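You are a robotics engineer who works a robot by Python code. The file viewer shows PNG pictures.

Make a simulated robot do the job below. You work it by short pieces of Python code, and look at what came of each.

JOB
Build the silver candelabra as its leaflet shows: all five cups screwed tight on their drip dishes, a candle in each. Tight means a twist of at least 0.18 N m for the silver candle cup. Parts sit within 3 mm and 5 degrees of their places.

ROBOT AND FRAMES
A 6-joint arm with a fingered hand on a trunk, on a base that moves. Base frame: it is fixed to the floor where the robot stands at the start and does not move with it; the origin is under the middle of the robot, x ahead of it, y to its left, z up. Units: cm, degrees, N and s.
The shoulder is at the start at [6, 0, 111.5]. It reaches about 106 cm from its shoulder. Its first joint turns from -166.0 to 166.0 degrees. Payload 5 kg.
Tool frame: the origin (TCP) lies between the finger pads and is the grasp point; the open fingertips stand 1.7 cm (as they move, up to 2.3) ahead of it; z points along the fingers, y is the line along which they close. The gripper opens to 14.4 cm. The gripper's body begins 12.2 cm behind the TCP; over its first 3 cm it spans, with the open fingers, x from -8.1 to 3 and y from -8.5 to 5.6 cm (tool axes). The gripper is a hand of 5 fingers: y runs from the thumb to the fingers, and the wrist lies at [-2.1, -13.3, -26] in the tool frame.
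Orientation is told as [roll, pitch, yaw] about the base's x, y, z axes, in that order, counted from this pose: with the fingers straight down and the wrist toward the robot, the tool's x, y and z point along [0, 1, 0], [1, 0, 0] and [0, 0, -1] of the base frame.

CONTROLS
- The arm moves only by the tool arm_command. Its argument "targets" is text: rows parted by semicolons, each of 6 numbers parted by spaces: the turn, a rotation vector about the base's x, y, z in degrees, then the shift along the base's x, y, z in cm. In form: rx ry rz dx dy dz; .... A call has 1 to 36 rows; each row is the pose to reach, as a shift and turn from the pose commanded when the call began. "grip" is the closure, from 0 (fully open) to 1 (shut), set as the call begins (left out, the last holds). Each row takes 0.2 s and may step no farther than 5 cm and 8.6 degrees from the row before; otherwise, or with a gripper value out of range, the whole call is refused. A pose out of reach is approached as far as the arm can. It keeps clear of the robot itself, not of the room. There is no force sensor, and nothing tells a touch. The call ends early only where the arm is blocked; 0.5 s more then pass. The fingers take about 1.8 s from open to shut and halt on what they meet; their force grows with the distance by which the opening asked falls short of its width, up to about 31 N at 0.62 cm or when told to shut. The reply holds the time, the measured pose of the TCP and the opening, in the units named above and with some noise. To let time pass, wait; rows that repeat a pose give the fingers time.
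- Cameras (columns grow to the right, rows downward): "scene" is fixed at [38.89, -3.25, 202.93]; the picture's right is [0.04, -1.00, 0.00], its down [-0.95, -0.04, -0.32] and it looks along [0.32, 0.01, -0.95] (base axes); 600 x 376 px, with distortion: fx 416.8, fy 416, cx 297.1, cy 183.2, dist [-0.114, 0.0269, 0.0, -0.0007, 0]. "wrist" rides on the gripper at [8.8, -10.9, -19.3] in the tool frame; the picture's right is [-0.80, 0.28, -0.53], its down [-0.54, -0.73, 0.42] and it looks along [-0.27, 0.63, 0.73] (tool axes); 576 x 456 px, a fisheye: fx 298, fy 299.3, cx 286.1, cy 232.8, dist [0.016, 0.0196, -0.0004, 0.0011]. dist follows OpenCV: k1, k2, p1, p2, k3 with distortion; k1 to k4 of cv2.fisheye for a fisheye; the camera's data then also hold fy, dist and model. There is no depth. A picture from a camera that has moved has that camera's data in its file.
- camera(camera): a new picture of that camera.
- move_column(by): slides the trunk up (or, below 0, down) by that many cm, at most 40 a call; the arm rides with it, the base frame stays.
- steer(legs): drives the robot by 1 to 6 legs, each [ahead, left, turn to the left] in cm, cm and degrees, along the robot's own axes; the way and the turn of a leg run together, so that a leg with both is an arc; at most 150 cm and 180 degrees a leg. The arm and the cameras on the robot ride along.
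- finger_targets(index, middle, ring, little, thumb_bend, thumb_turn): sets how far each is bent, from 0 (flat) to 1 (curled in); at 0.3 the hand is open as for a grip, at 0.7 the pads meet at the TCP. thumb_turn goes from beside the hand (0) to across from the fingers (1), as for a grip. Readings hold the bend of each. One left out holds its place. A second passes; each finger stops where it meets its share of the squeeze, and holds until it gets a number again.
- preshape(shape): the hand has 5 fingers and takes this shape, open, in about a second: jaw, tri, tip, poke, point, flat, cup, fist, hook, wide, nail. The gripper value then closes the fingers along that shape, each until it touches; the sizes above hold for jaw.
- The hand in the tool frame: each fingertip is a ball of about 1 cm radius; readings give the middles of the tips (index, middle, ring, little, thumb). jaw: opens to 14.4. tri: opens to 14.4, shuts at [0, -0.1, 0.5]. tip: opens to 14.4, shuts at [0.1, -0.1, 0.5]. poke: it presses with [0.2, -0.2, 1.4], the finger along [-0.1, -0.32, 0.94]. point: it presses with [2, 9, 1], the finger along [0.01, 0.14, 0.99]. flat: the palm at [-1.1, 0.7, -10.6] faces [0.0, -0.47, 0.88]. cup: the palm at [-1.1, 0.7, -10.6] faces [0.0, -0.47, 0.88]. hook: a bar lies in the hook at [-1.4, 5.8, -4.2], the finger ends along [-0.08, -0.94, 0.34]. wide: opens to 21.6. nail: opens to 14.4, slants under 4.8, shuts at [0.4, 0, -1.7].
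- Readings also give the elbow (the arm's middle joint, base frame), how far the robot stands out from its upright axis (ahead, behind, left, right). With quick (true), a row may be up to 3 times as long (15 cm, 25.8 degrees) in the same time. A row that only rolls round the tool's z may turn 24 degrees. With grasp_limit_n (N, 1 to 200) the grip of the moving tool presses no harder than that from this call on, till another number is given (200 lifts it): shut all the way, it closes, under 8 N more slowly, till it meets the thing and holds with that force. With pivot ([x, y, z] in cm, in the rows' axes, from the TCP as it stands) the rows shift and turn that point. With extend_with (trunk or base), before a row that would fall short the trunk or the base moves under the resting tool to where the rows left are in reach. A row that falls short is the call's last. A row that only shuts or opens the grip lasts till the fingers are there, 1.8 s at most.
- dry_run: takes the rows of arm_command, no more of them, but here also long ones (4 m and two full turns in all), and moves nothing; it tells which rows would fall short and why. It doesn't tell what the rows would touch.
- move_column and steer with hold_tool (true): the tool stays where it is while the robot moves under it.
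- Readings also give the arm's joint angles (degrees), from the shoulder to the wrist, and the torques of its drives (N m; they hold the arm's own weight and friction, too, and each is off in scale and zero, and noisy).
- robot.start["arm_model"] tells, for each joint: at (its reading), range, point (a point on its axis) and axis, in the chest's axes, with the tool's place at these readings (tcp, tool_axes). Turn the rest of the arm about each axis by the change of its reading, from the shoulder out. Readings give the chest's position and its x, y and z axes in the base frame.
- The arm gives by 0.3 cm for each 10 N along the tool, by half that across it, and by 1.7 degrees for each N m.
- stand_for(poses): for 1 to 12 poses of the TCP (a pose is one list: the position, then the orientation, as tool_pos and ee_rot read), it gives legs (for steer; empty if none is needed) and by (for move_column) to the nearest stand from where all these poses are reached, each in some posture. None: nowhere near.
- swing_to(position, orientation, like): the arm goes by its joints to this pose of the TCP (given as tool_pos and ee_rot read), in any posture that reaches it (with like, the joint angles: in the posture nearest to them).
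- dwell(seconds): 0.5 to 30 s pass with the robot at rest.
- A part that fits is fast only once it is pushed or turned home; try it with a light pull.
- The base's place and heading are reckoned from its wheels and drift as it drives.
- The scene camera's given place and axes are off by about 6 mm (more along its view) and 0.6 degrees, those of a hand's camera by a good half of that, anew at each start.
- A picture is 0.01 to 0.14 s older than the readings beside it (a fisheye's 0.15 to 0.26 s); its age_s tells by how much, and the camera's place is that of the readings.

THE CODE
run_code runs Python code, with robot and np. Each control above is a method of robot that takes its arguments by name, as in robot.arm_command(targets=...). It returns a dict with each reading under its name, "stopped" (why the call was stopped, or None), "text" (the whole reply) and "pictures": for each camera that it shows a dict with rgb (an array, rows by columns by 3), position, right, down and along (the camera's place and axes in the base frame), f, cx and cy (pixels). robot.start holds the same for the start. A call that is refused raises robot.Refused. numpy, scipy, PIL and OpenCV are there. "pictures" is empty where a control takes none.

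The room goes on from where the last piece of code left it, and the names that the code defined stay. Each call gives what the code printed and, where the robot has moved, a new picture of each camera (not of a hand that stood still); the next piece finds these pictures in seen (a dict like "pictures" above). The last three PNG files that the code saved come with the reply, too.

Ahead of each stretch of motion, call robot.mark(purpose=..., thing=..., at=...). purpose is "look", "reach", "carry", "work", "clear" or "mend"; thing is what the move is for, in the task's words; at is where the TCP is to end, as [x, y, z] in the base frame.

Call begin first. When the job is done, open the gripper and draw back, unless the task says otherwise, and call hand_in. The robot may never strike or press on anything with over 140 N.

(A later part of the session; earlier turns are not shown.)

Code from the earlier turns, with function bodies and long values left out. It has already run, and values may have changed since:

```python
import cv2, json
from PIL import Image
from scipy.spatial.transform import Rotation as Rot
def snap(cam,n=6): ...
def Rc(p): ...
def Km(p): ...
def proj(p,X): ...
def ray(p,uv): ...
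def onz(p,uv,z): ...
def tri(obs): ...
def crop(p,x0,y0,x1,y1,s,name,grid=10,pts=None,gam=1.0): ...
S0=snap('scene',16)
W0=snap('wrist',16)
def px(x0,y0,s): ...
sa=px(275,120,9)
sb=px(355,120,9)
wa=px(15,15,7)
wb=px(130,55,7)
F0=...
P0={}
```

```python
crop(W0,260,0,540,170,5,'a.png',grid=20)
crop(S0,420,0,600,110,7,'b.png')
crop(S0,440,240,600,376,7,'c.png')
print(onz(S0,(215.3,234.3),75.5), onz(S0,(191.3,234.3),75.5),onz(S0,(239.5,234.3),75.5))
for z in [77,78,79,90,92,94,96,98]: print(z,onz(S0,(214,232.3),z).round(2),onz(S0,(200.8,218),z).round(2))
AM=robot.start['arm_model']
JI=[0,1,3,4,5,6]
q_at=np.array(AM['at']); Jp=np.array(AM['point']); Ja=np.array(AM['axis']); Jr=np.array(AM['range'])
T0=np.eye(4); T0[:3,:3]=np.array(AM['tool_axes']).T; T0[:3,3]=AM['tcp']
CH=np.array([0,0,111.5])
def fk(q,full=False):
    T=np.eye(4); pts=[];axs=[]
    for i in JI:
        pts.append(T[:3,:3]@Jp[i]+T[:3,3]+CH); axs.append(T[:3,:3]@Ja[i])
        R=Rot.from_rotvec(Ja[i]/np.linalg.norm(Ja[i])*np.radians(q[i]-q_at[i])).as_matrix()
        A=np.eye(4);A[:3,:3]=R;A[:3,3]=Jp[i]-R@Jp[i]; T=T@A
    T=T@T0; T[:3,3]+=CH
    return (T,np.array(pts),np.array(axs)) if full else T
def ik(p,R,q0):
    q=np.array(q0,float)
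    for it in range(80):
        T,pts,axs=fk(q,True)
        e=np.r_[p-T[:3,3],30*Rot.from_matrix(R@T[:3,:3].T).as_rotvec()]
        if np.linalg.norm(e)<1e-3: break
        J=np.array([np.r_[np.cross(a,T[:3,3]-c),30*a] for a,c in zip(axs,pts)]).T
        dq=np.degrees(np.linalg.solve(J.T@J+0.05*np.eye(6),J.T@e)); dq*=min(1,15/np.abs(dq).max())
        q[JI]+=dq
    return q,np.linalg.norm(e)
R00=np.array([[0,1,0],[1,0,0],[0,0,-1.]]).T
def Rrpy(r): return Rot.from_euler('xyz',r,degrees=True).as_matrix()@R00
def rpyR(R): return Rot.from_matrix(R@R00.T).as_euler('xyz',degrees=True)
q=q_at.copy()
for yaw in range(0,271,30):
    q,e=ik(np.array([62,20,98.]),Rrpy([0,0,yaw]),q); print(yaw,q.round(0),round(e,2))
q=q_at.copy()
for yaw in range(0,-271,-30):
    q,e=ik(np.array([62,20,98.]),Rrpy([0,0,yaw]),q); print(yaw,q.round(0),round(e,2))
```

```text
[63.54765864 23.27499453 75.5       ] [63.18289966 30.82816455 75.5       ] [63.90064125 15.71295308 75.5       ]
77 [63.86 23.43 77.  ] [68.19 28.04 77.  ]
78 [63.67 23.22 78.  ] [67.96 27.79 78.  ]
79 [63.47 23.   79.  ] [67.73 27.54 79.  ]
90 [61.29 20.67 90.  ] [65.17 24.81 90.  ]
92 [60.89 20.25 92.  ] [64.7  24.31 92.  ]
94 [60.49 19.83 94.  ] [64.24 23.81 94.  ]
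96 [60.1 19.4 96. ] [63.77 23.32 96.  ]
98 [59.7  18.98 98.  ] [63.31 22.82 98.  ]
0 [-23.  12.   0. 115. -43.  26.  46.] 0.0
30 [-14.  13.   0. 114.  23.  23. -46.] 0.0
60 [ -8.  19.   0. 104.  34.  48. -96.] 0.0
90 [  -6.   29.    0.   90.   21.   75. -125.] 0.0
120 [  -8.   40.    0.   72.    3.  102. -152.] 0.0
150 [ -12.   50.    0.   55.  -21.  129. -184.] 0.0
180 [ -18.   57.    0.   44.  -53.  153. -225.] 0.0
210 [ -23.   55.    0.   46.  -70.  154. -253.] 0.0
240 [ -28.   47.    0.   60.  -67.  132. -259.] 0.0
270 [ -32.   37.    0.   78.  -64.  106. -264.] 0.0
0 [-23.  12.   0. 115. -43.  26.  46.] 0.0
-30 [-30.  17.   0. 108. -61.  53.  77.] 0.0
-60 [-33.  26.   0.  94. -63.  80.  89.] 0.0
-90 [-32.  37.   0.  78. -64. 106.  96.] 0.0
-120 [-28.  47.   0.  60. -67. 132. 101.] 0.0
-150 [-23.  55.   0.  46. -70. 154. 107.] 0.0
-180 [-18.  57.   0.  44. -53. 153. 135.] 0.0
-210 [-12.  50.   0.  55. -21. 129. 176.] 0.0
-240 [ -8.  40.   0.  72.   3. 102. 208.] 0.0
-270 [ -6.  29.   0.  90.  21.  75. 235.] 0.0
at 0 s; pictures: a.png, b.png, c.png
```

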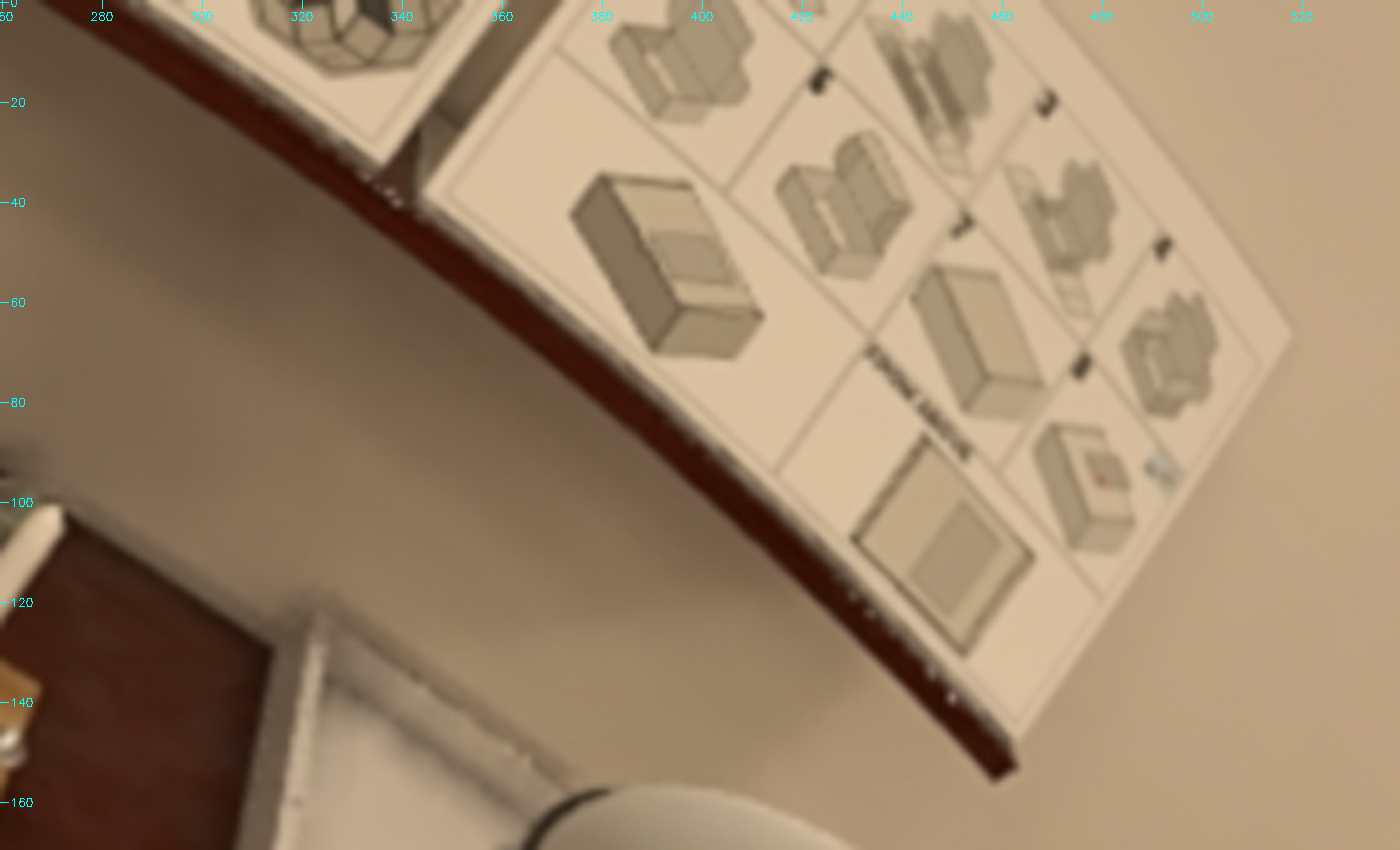

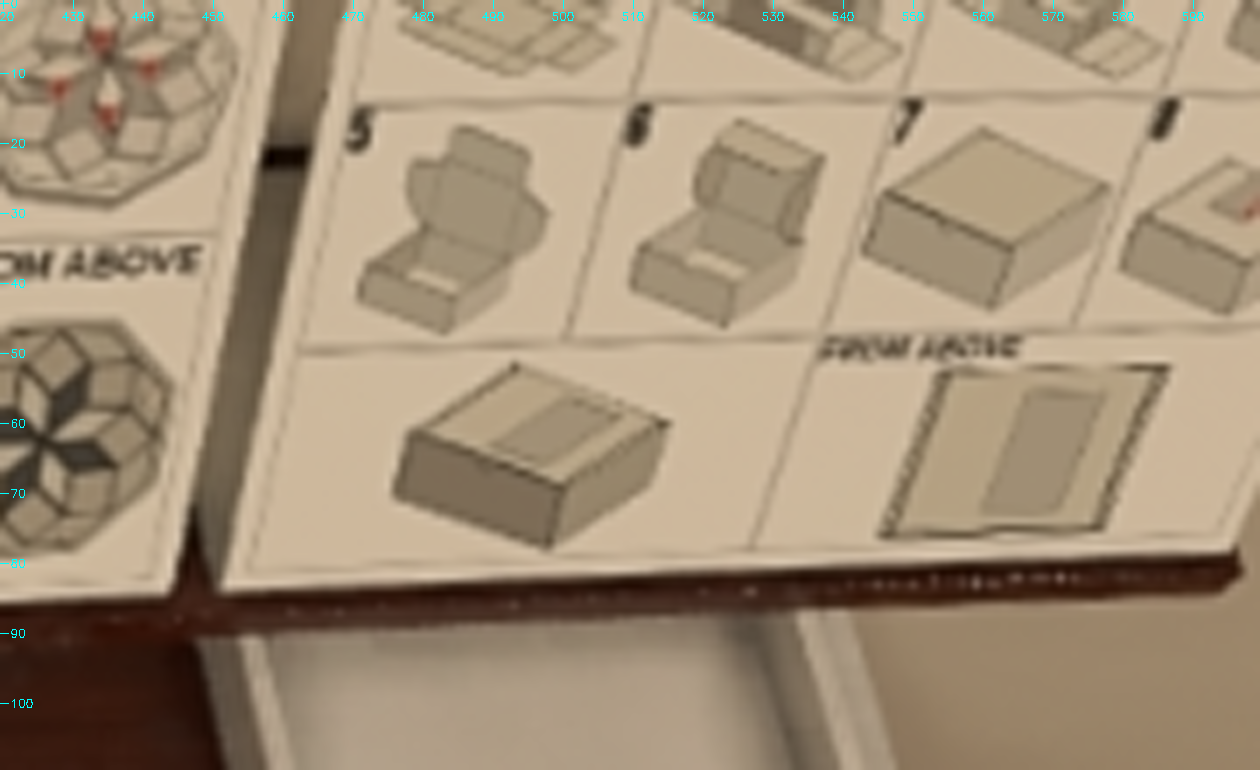

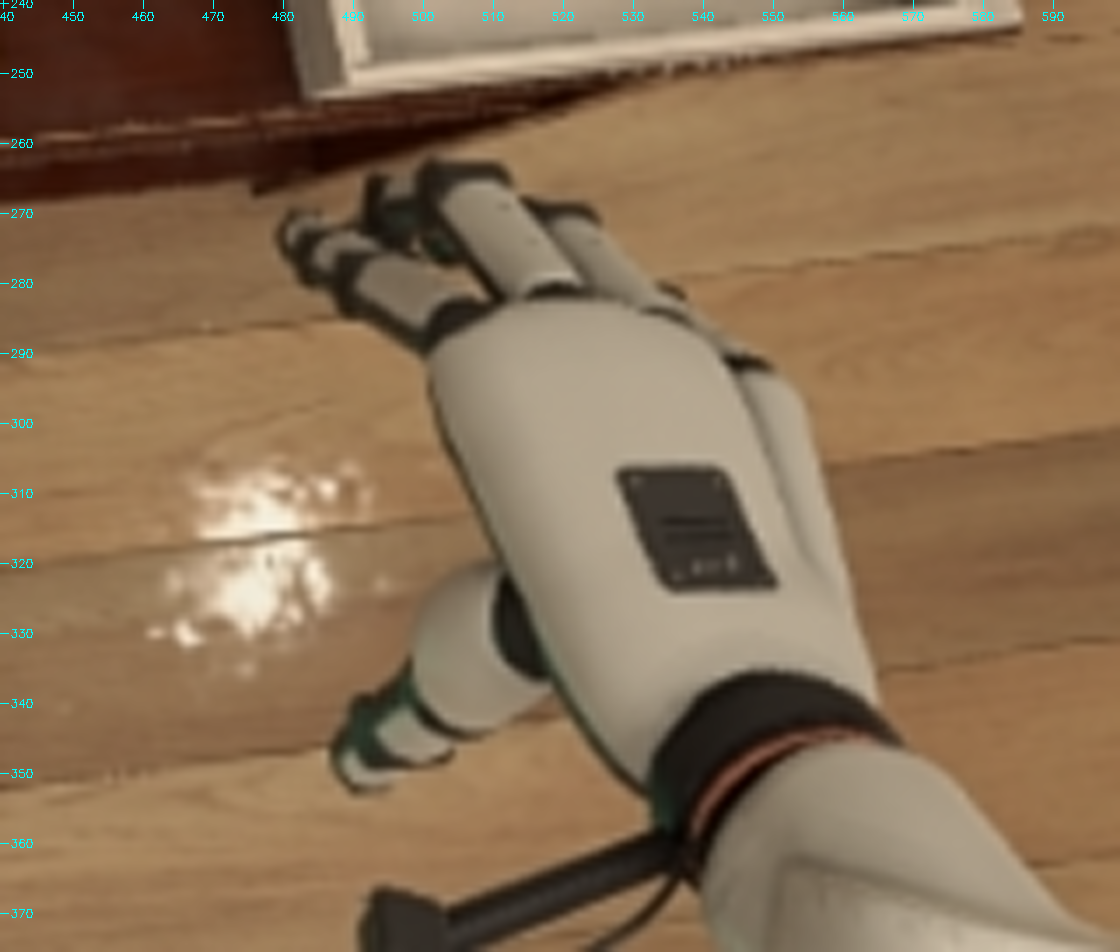

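```python
A,r=tri([(S0,(451,84)),(W0,(343.5,37.5))]);print(A,r)
B,r=tri([(S0,(595,78)),(W0,(463,147))]);print(B,r)
print(onz(S0,(108,107),A[2]),onz(S0,(274,94),A[2]))
print(tri([(S0,(461,84)),(W0,(343.5,37.5))]))
print(tri([(S0,(554.3,52.5)),(W0,(444.5,86))]),tri([(S0,(586,52)),(W0,(466,110.5))]))
CAMP=np.array([8.8,-10.9,-19.3])
Rt0=Rrpy(robot.start['ee_rot']); 
RCT=Rt0.T@Rc(W0); PCT=Rt0.T@(W0['position']-np.array(robot.start['tool_pos'])); print(RCT.T,PCT)
def vcam(p,R):
    d=dict(W0); M=R@RCT; d['position']=np.array(p)+R@PCT; d['right'],d['down'],d['along']=M.T; return d
```

```text
[ 98.6216714  -40.77719799 110.5667232 ] [array([-0.2,  0. ]), array([0.2, 0.1])]
[103.39406754 -81.96158457 110.92284292] [array([-0.5, -0.1]), array([0.4, 0.3])]
[ 88.2660331   47.27309913 110.5667232 ] [ 93.29701786   4.88975253 110.5667232 ]
(array([ 97.88103842, -41.83902562, 111.29724256]), [array([-5. ,  1.2]), array([5.9, 1.4])])
(array([105.65347353, -66.47666433, 117.46379042]), [array([-0.7, -0. ]), array([0.6, 0.3])]) (array([106.70613093, -75.65770871, 117.40134418]), [array([-0.6, -0.1]), array([0.5, 0.3])])
[[-0.79651738  0.28547015 -0.53297923]
 [-0.54314915 -0.72509922  0.42334398]
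 [-0.26561076  0.62668805  0.732607  ]] [  8.59087554 -10.9650106  -19.2       ]
at 0 s; pictures: none, as the robot has not moved
```

```python
r=robot.camera(camera='wrist'); print(r.keys())
ps=[robot.camera(camera='wrist')['pictures']['wrist'] for i in range(6)]
for p in ps: print(p['position'],p['along'],p['age_s'])
print(W0['position'])
Lf=np.array([[88.3,47.3,110.6],[93.3,4.9,110.6],[103,6,138],[98,48.4,138]])
rod=np.array([[63.6,23.2,78],[63.6,23.2,96.5]])
for p,r in [((66,-12,110),(0,-15,60)),((66,-8,108),(20,-25,30)),((68,-8,108),(24,-35,15)),((68,-8,108),(24,-35,0)),((68,-10,108),(10,-30,40))]:
    R=Rrpy(r); v=vcam(p,R); print(p,r,v['position'].round(0),proj(v,Lf).round(0).tolist(),proj(v,rod).round(0).tolist(), ik(np.array(p,float),R,q_at)[0].round(0))
```

```text
dict_keys(['stopped', 'text', 'taken', 'pictures'])
[ 31.7  -38.99 126.07] [ 0.6262 -0.2667 -0.7326] 0.252
[ 31.7  -38.99 126.07] [ 0.6262 -0.2667 -0.7326] 0.252
[ 31.7  -38.99 126.07] [ 0.6262 -0.2667 -0.7326] 0.252
[ 31.7  -38.99 126.07] [ 0.6262 -0.2667 -0.7326] 0.252
[ 31.7  -38.99 126.07] [ 0.6262 -0.2667 -0.7326] 0.252
[ 31.7  -38.99 126.07] [ 0.6262 -0.2667 -0.7326] 0.252
[ 31.7  -38.99 126.07]
(66, -12, 110) (0, -15, 60) [ 51. -21. 126.] [[288.0, 83.0], [380.0, 210.0], [508.0, 122.0], [379.0, 21.0]] [[142.0, 214.0], [173.0, 147.0]] [  30.   28.    0.   81.   25.   94. -133.]
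(66, -8, 108) (20, -25, 30) [ 49. -16. 122.] [[177.0, 107.0], [333.0, 180.0], [406.0, 46.0], [238.0, 9.0]] [[105.0, 307.0], [104.0, 224.0]] [  32.   23.    0.   99.   50.   81. -120.]
(68, -8, 108) (24, -35, 15) [ 48. -13. 119.] [[108.0, 138.0], [279.0, 195.0], [336.0, 60.0], [166.0, 35.0]] [[54.0, 362.0], [44.0, 265.0]] [  32.   21.    0.  110.   73.   74. -130.]
(68, -8, 108) (24, -35, 0) [ 47.  -8. 119.] [[42.0, 130.0], [236.0, 184.0], [288.0, 43.0], [103.0, 13.0]] [[19.0, 391.0], [-5.0, 288.0]] [  29.   12.    0.  123.   95.   59. -132.]
(68, -10, 108) (10, -30, 40) [ 50. -19. 120.] [[191.0, 106.0], [326.0, 198.0], [418.0, 82.0], [267.0, 25.0]] [[80.0, 283.0], [96.0, 196.0]] [  33.   27.    0.   94.   50.   85. -132.]
at 0 s; pictures: none, as the robot has not moved
```

```python
from scipy.spatial.transform import Slerp
class St: pass
C=St(); C.p=np.array([42.6,-47.5,106.95]); C.R=Rrpy([0,0,0]); C.q=q_at.copy(); C.last=robot.start
LOG=[]
def note(r,quiet=False):
    C.last=r; C.q=np.array(r['joint angles']); LOG.append({k:v for k,v in r.items() if k not in('pictures','text')})
    Rm=Rrpy(r['ee_rot']); dp=np.array(r['tool_pos'])-C.p; dr=Rot.from_matrix(Rm@C.R.T).as_rotvec(degrees=True)
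    if not quiet: print('t',r['time'],'pos',r['tool_pos'],'rot',r['ee_rot'],'dp',dp.round(2),'dr',dr.round(1),'open',r['opening'],'stop',r['stopped'],'\n  q',r['joint angles'],'tq',r['joint torques'],'chest',r['chest position'][2])
    return r
def path(wps,v=4.0,w=7.5,blend=3.0,ease=True):
    # wps: list of (p,R); dense, corner-rounded, resampled
    P=[C.p]+[np.array(a,float) for a,b in wps]; Rs=[C.R]+[b if np.ndim(b)==2 else Rrpy(b) for a,b in wps]
    dP=[P[0]];dR=[Rs[0]];
    for i in range(len(P)-1):
        rv=Rot.from_matrix(Rs[i+1]@Rs[i].T).as_rotvec()
        L=max(np.linalg.norm(P[i+1]-P[i])/v,np.degrees(np.linalg.norm(rv))/w); n=max(1,int(np.ceil(L*20)))
        for k in range(1,n+1):
            dP.append(P[i]+(P[i+1]-P[i])*k/n); dR.append(Rot.from_rotvec(rv*k/n).as_matrix()@Rs[i])
    dP=np.array(dP); N=len(dP)-1
    h=int(blend/v*20)
    if h>0 and len(wps)>1:
        Q=dP.copy()
        for i in range(N+1):
            k=min(h,i,N-i); Q[i]=dP[i-k:i+k+1].mean(0)
        dP=Q
    n=max(1,int(np.ceil(N/20)))
    if ease and n>1:
        wts=np.r_[0.5,np.ones(n-1),0.6,0.25]; 
    else: wts=np.ones(n)
    s=np.cumsum(wts)/wts.sum()*N
    out=[]
    for x in s:
        i=min(int(x),N-1); f=x-i
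        out.append((dP[i]*(1-f)+dP[i+1]*f, Rot.from_rotvec(f*Rot.from_matrix(dR[i+1]@dR[i].T).as_rotvec()).as_matrix()@dR[i]))
    return out
def rows(poses):
    return '; '.join(' '.join('%.3f'%x for x in np.r_[Rot.from_matrix(R@C.R.T).as_rotvec(degrees=True),p-C.p]) for p,R in poses)
def check(poses,show=False):
    q=C.q.copy(); mx=0; bad=False; Q=[]
    for p,R in poses:
        q2,e=ik(p,R,q); mx=max(mx,np.abs(q2-q).max()); q=q2; Q.append(q)
        if e>0.05 or (q[JI]<Jr[JI,0]+2).any() or (q[JI]>Jr[JI,1]-2).any(): bad=True
    Q=np.array(Q)
    if show or bad: print('check: rows',len(poses),'max step',round(mx,1),'end',q.round(0),'min|J6|',np.abs(Q[:,5]).min().round(0),'BAD' if bad else 'ok')
    return not bad
def run(poses,quiet=False,**kw):
    assert check(poses)
    while poses:
        ch=poses[:36]; poses=poses[36:]
        r=robot.arm_command(targets=rows(ch),**kw); kw.pop('grip',None)
        C.p,C.R=ch[-1][0].copy(),ch[-1][1].copy(); note(r,quiet)
        if r['stopped']: print(r['text']); break
    return r
def go(wps,v=4.0,w=7.5,blend=3.0,ease=True,quiet=False,**kw): return run(path(wps,v,w,blend,ease),quiet,**kw)
robot.mark(purpose='look',thing='leaflet and foot of the candelabra',at=[68,-8,108])
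r=note(robot.preshape(shape='tip')); print(r['text'])
pp=path([((68,-8,108),(24,-32,18))]); check(pp,True)
r=run(pp,grip=0.5); print(r['text'])
W1=snap('wrist',8); S1=snap('scene',4)
crop(W1,90,10,360,220,5.5,'a.png',grid=0)
```

```text
t 0.9 pos [42.68, -47.61, 106.91] rot [-0.1, 0.0, -0.2] dp [ 0.08 -0.11 -0.04] dr [-0.1  0.  -0.2] open 14.0 stop None 
  q [64.9, 18.8, 0.0, 91.8, 20.7, 68.8, -101.7] tq [0.88, -25.7, 0.19, -14.44, 2.08, 0.54, 0.03] chest 111.55
time: 0.9
tool_pos: [42.68, -47.61, 106.91]
ee_rot: [-0.1, 0.0, -0.2]
opening: 14.0
shape: tip
bend: [0.32, 0.9, 0.94, 0.92, 0.31, 0.97]
fingertips: [[0.13, 7.64, 0.66], [-1.24, -0.43, -5.94], [-3.73, -1.0, -7.54], [-5.2, -1.22, -7.96], [0.01, -8.29, 0.21]]
joint angles: [64.9, 18.8, 0.0, 91.8, 20.7, 68.8, -101.7]
joint torques: [0.88, -25.7, 0.19, -14.44, 2.08, 0.54, 0.03]
elbow: [12.47, -13.9, 143.66]
trunk travel left (down, up): [-52.4, 6.6]
robot x, y, heading: [0.06, -0.05, 0.2]
stands out: [51.6, 31.9, 31.9, 56.5]
chest position: [-0.05, -0.06, 111.55]
chest axes: [[1.0, 0.0, -0.0003], [0.0, 1.0, 0.001], [0.0003, -0.001, 1.0]]
check: rows 14 max step 4.1 end [  32.   22.    0.  106.   67.   75. -125.] min|J6| 69.0 ok
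t 4.8 pos [68.2, -7.98, 108.1] rot [24.0, -31.6, 18.2] dp [0.2  0.02 0.1 ] dr [-0.1  0.4  0.2] open 7.05 stop None 
  q [31.9, 21.8, 0.0, 106.3, 66.7, 74.9, -124.1] tq [0.92, -26.17, -0.06, -13.3, 2.62, 2.44, 0.1] chest 111.58
time: 4.8
tool_pos: [68.2, -7.98, 108.1]
ee_rot: [24.0, -31.6, 18.2]
opening: 7.05
shape: tip
bend: [0.5, 0.93, 0.95, 0.96, 0.5, 1.0]
fingertips: [[0.02, 4.64, 0.5], [-1.29, -0.49, -6.67], [-3.56, -0.98, -7.91], [-5.1, -1.17, -8.78], [-0.03, -4.71, 0.44]]
joint angles: [31.9, 21.8, 0.0, 106.3, 66.7, 74.9, -124.1]
joint torques: [0.92, -26.17, -0.06, -13.3, 2.62, 2.44, 0.1]
elbow: [20.11, -8.86, 142.81]
joints allow a turn about the tool's z of: [50.0, -50.0]
trunk travel left (down, up): [-52.4, 6.6]
robot x, y, heading: [0.06, -0.05, 0.2]
stands out: [73.8, 31.9, 31.9, 33.8]
chest position: [0.23, -0.0, 111.58]
chest axes: [[1.0, 0.0001, -0.001], [-0.0001, 1.0, 0.0003], [0.001, -0.0003, 1.0]]
at 5 s; pictures: scene, wrist, a.png
```

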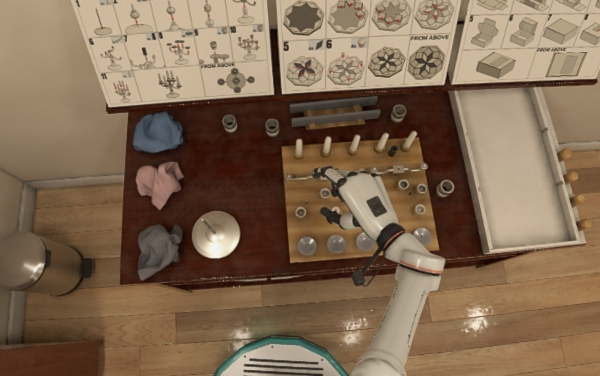

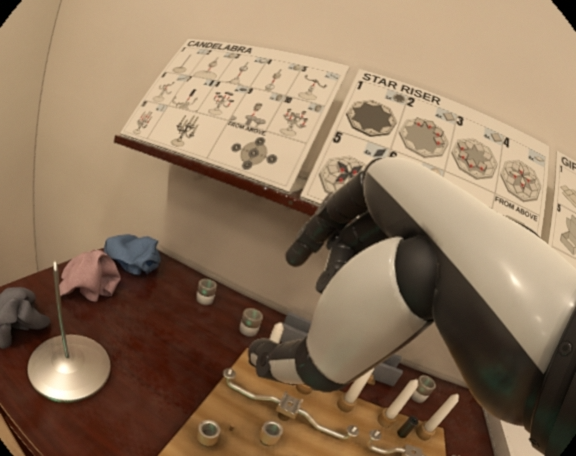

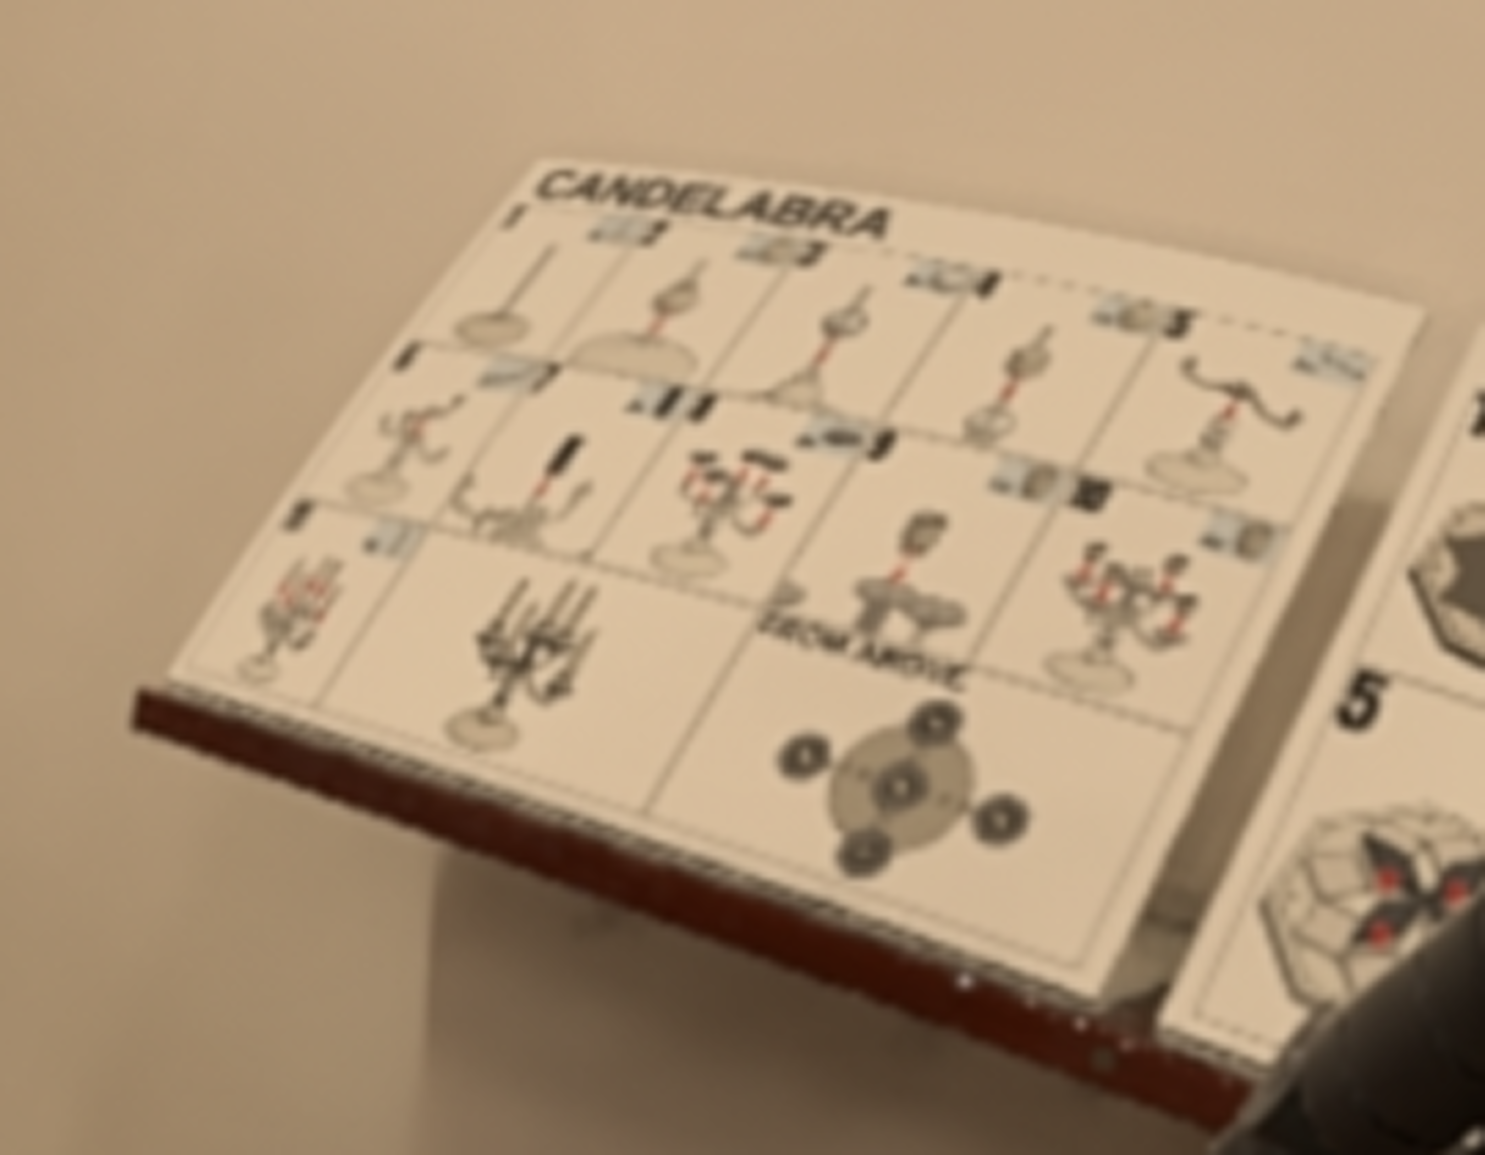

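```python
crop(W1,15,250,125,410,8,'a.png')
crop(W1,185,325,335,456,8,'b.png')
crop(W1,325,350,475,456,8,'c.png')
```

```text
at 5 s; pictures: a.png, b.png, c.png
```

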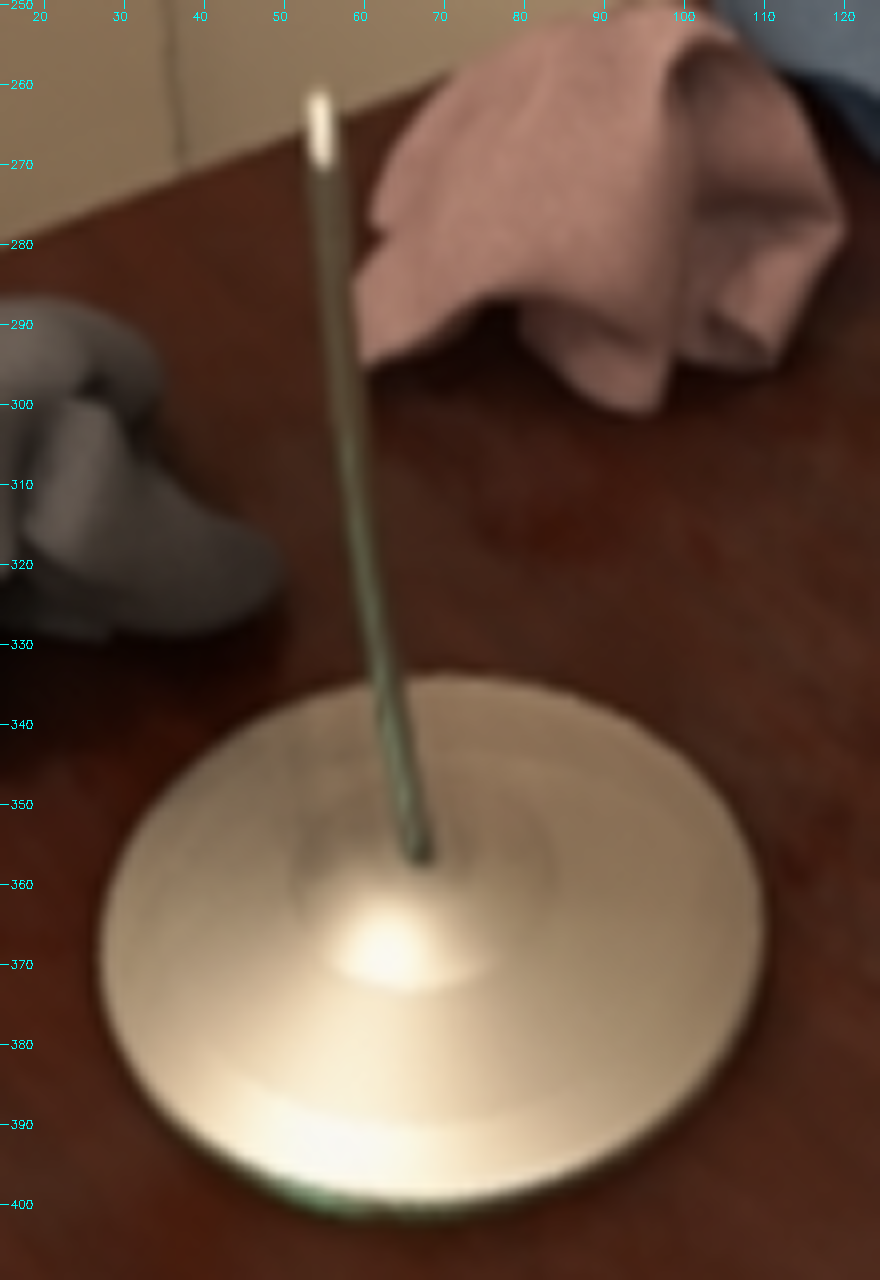

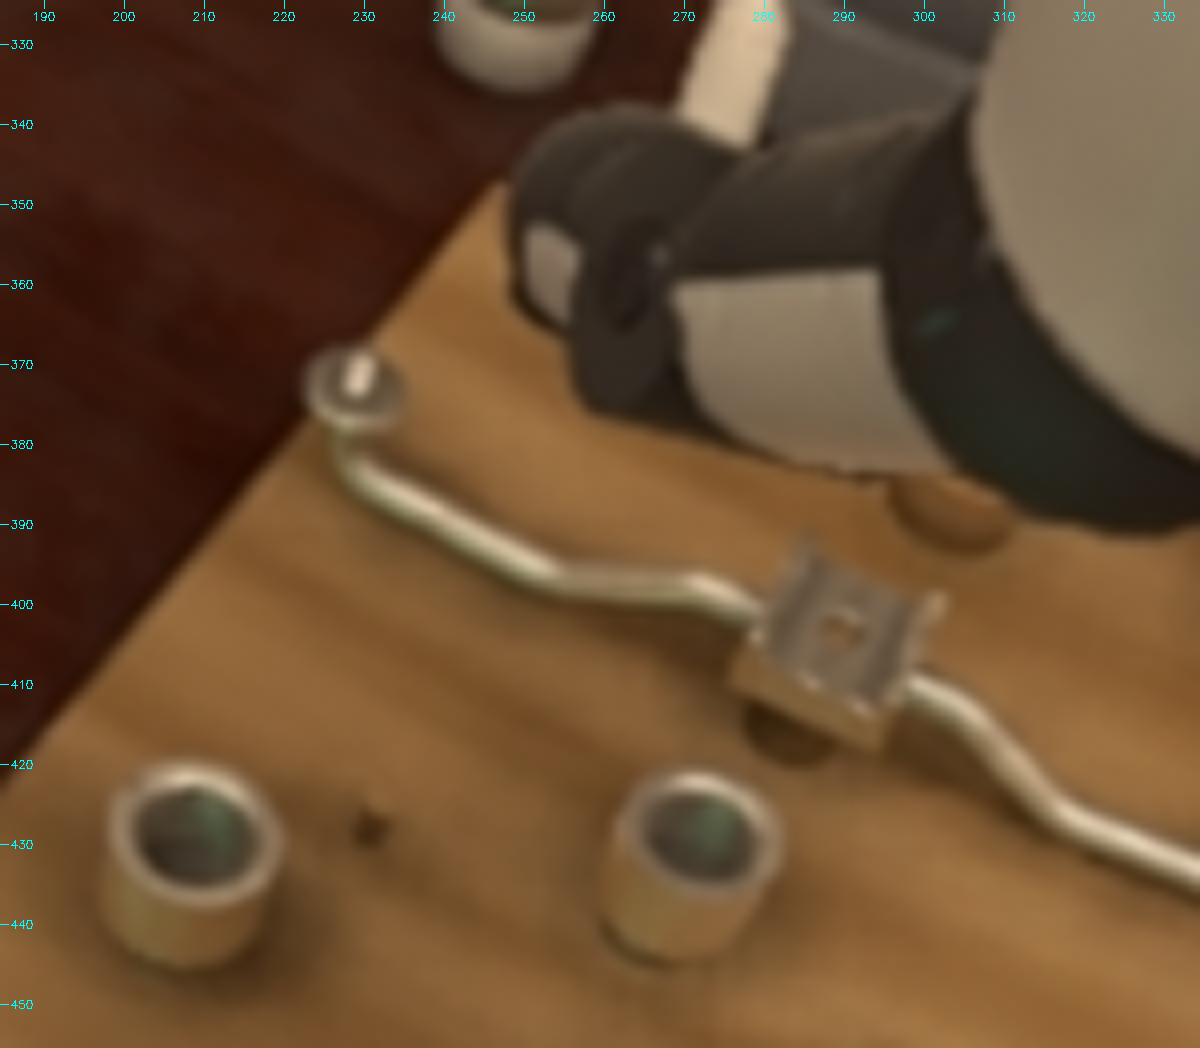

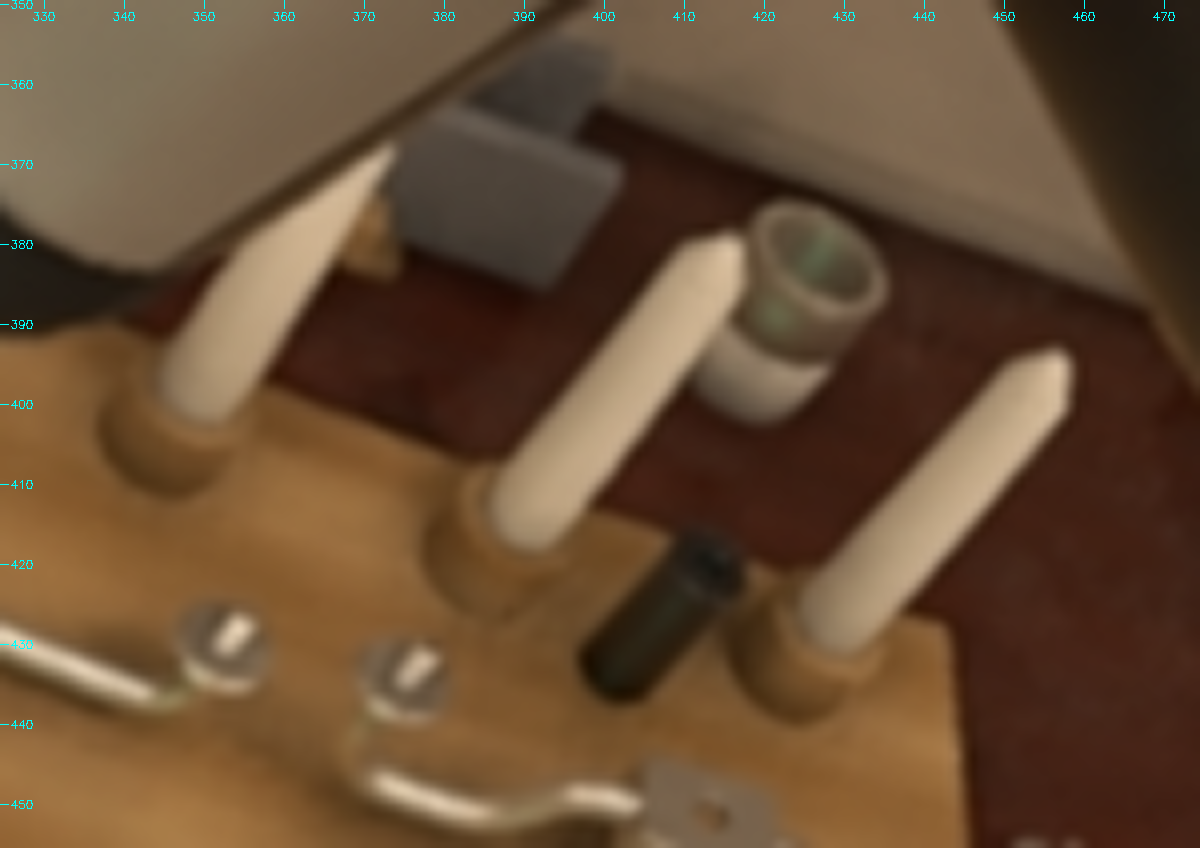

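```python
from scipy.optimize import least_squares
V={'S0':S0,'W0':W0,'W1':W1}
OBS=[]  # (view, name, uv, sigma)
for k,(a,b) in F0.items():
    sg={'ball':1.0,'S_c':1.5,'k1':1.5,'k3':1.5,'k4':1.5,'k5':1.5,'p1':1,'p2':1,'p3':1,'blk':.7}.get(k,.4)
    OBS+= [('S0',k,a,sg),('W0',k,b,sg)]
sc_=px(180,195,12); a=px(15,250,8); b=px(185,325,8); c=px(325,350,8)
OBS+=[('S0','rodtop',sc_(254,282),.7),('W1','rodtop',a(319,92),.5),('S0','rodbot',sc_(417,456),.6),('W1','rodbot',a(420,853),.7),
('S0','foot',sc_(433,479),.4),('W1','foot',a(431,945),1.5),
('W1','c1',b(196,834),.4),('W1','c2',b(699,835),.4),('W1','L_c',b(843,629),.4),('W1','L_l',b(355,387),.5),('W1','L_r',c(225,644),.5),('W1','S_l',c(406,679),.5),('W1','S_c',c(711,816),.4),
('W1','blk',c(712,567),.6),('W1','k4',c(735,236),.6),('W1','k5',c(1063,350),.6),('W1','bBR',c(950,625),.5),('W1','p1',b(370,828),1)]
PRIOR={}
def corr(p,xs,xh,xv=None):
    d=dict(p); R=Rc(p); x=xs if p['model']!='fisheye' else xh
    pos=p['position']+R@x[:3]; R=R@Rot.from_rotvec(np.radians(x[3:6])).as_matrix()
    if xv is not None: pos=pos+xv[:3]; R=Rot.from_rotvec(np.radians(xv[3:])).as_matrix()@R
    d['position']=pos; d['right'],d['down'],d['along']=R.T; return d
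B=St(); B.xs=np.zeros(6); B.xh=np.zeros(6); B.P={}; B.xv={}
def ba(show=True):
    names=sorted({o[1] for o in OBS}); names=[n for n in names if sum(o[1]==n for o in OBS)>1]
    wv=[k for k in V if V[k]['model']=='fisheye' and any(o[0]==k for o in OBS)]
    X0=[B.P[n] if n in B.P else tri([(V[o[0]],o[2]) for o in OBS if o[1]==n])[0] for n in names]
    ix={n:i for i,n in enumerate(names)}
    by={k:[o for o in OBS if o[0]==k and o[1] in ix] for k in V}
    def f(x):
        xs=x[:6];xh=x[6:12];xv=x[12:12+6*len(wv)].reshape(-1,6);P=x[12+6*len(wv):].reshape(-1,3)
        r=[xs/np.array([.4,.4,.7,.4,.4,.4]),xh/np.array([.25,.25,.35,.25,.25,.25]),(xv/np.array([.06,.06,.06,.08,.08,.08])).ravel()]
        for k,os in by.items():
            if not os: continue
            cam=corr(V[k],xs,xh,xv[wv.index(k)] if k in wv else None)
            r.append(((proj(cam,P[[ix[o[1]] for o in os]])-np.array([o[2] for o in os]))/np.array([o[3] for o in os])[:,None]).ravel())
        return np.concatenate(r)
    x0=np.r_[B.xs,B.xh,np.zeros(6*len(wv)),np.ravel(X0)]
    s=least_squares(f,x0,loss='soft_l1',f_scale=2); x=s.x
    B.xs=x[:6];B.xh=x[6:12];B.xv={k:x[12+6*i:18+6*i] for i,k in enumerate(wv)}
    P=x[12+6*len(wv):].reshape(-1,3); B.P={n:P[i] for n,i in ix.items()}
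    cov=np.linalg.inv(s.jac.T@s.jac); sd=np.sqrt(np.diag(cov)); B.sd={n:sd[12+6*len(wv)+3*i:][:3] for n,i in ix.items()}
    print('xs',B.xs.round(2),'xh',B.xh.round(2),'sd',sd[6:12].round(2),'rms',np.sqrt(np.mean(s.fun**2)).round(2))
    for o in OBS:
        if o[1] in ix:
            e=proj(cam(o[0]),B.P[o[1]])[0]-o[2]
            if np.linalg.norm(e)>2.5*o[3]: print('  out',o[0],o[1],e.round(1))
    if show:
        for n in names: print(n,B.P[n].round(2),B.sd[n].round(2))
def cam(k):
    if isinstance(k,str): return corr(V[k],B.xs,B.xh,B.xv.get(k))
    return corr(k,B.xs,B.xh)
ba()
```

```text
xs [ 0.16  0.04  0.32 -0.25  0.21 -0.52] xh [ 0.02  0.1   0.08  0.07 -0.    0.07] sd [0.23 0.23 0.26 0.22 0.18 0.13] rms 0.27
L_c [ 82.74 -10.69  80.46] [0.53 0.32 0.6 ]
L_l [81.28  0.74 80.21] [0.52 0.36 0.61]
L_r [ 84.16 -22.15  80.44] [0.53 0.32 0.6 ]
S_c [ 85.66 -33.72  80.39] [0.69 0.42 0.75]
S_l [ 84.7  -25.86  81.37] [0.53 0.33 0.59]
S_r [ 86.68 -41.79  81.44] [0.58 0.38 0.63]
bBL [93.07  3.72 76.5 ] [0.62 0.39 0.67]
bBR [ 98.99 -41.92  76.54] [0.66 0.42 0.67]
bFL [55.22 -1.13 76.41] [0.37 0.34 0.61]
bFR [ 61.19 -46.91  76.29] [0.45 0.38 0.74]
ball [ 71.55 -23.98  78.22] [0.58 0.36 0.8 ]
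blk [ 92.23 -32.41  81.01] [0.63 0.37 0.64]
c1 [70.24 -3.62 80.16] [0.44 0.33 0.59]
c2 [ 76.56 -10.79  80.15] [0.48 0.31 0.59]
c3 [ 80.63 -35.2   80.5 ] [0.53 0.35 0.63]
c4 [ 79.65 -41.03  80.27] [0.53 0.36 0.64]
c5 [ 72.89 -40.22  80.31] [0.49 0.35 0.64]
d1 [60.21 -5.99 78.07] [0.39 0.32 0.6 ]
d2 [ 61.32 -14.71  78.02] [0.4  0.31 0.61]
d3 [ 62.49 -23.44  77.93] [0.41 0.3  0.62]
d4 [ 63.52 -32.22  78.15] [0.43 0.31 0.65]
d5 [ 64.68 -40.93  78.14] [0.45 0.34 0.68]
foot [62.78 22.32 75.23] [0.42 0.48 0.83]
k1 [90.14 -2.03 88.8 ] [0.79 0.5  0.78]
k3 [ 92.54 -19.44  88.8 ] [0.84 0.44 0.81]
k4 [ 93.6  -28.25  88.93] [0.76 0.37 0.64]
k5 [ 94.8  -36.96  88.95] [0.76 0.43 0.63]
p1 [74.37 -5.22 77.11] [0.55 0.37 0.77]
p2 [ 75.84 -16.12  77.  ] [0.6  0.38 0.8 ]
p3 [ 77.35 -27.03  76.89] [0.64 0.37 0.83]
rodbot [62.82 22.16 78.31] [0.39 0.5  0.67]
rodtop [62.86 22.34 96.87] [0.36 0.45 0.45]
vase [ 71.15 -14.13  80.72] [0.45 0.31 0.59]
white [ 72.05 -30.69  79.63] [0.47 0.32 0.62]
at 5 s; pictures: none, as the robot has not moved
```

```python
robot.mark(purpose='reach',thing='silver vase-shaped stem part',at=[71.2,-14.1,78.4])
RT=Rrpy([24,0,-15])
r=go([((71.0,-14.5,88),RT)],grip=0.53)
V['W2']=snap('wrist',8); 
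def show(k,names,half,s,name,**kw):
    cm=cam(k); uv=proj(cm,[B.P[n] for n in names]); c0=((uv.min(0)+uv.max(0))/2).astype(int); 
    x0,y0=np.maximum((uv.min(0)-half).astype(int),0); x1,y1=(uv.max(0)+half).astype(int)
    allp=proj(cm,list(B.P.values()))
    crop(V[k],x0,y0,x1,y1,s,name,pts=allp,**kw); print(name,'px(%d,%d,%s)'%(x0,y0,s)); return px(x0,y0,s)
print({n:proj(cam('W2'),X)[0].round(0).tolist() for n,X in B.P.items()})
```

```text
t 7.0 pos [71.11, -14.54, 87.97] rot [24.3, -0.1, -15.0] dp [ 0.11 -0.04 -0.03] dr [ 0.3 -0.2  0. ] open 6.75 stop None 
  q [25.5, 34.6, 0.0, 102.7, 69.4, 30.5, -77.3] tq [0.25, -31.06, 0.34, -12.65, 1.12, 0.8, -0.03] chest 111.58
{'L_c': [246.0, 231.0], 'L_l': [153.0, 230.0], 'L_r': [336.0, 233.0], 'S_c': [411.0, 235.0], 'S_l': [365.0, 229.0], 'S_r': [457.0, 231.0], 'bBL': [162.0, 184.0], 'bBR': [422.0, 197.0], 'bFL': [125.0, 466.0], 'bFR': [504.0, 406.0], 'ball': [353.0, 334.0], 'blk': [396.0, 197.0], 'c1': [165.0, 322.0], 'c2': [241.0, 277.0], 'c3': [429.0, 265.0], 'c4': [462.0, 275.0], 'c5': [471.0, 318.0], 'd1': [175.0, 427.0], 'd2': [267.0, 426.0], 'd3': [352.0, 415.0], 'd4': [424.0, 400.0], 'd5': [478.0, 384.0], 'foot': [-18.0, 348.0], 'k1': [187.0, 131.0], 'k3': [328.0, 138.0], 'k4': [389.0, 146.0], 'k5': [439.0, 154.0], 'p1': [191.0, 300.0], 'p2': [284.0, 300.0], 'p3': [368.0, 296.0], 'rodbot': [-32.0, 340.0], 'rodtop': [-166.0, 251.0], 'vase': [269.0, 324.0], 'white': [409.0, 327.0]}
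at 7 s; pictures: scene, wrist
```

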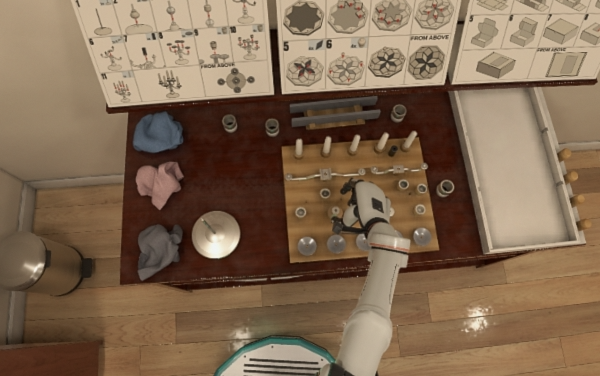

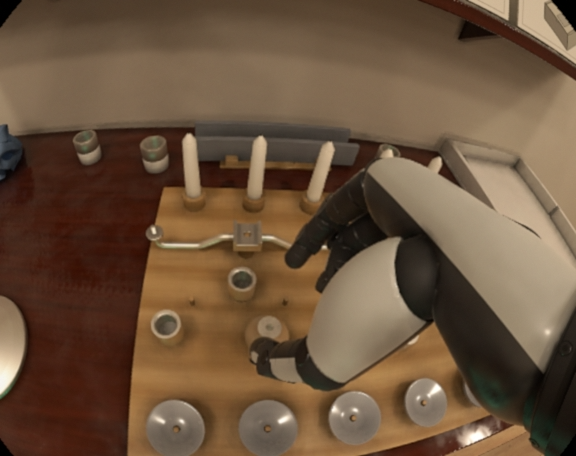

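```python
AP=lambda k: proj(cam(k),list(B.P.values()))
crop(V['W2'],140,255,310,365,8,'a.png',pts=AP('W2'))
crop(V['W2'],135,125,345,260,7,'b.png',pts=AP('W2'))
crop(V['W2'],135,370,465,456,4.5,'c.png',pts=AP('W2'))
```

```text
at 7 s; pictures: a.png, b.png, c.png
```

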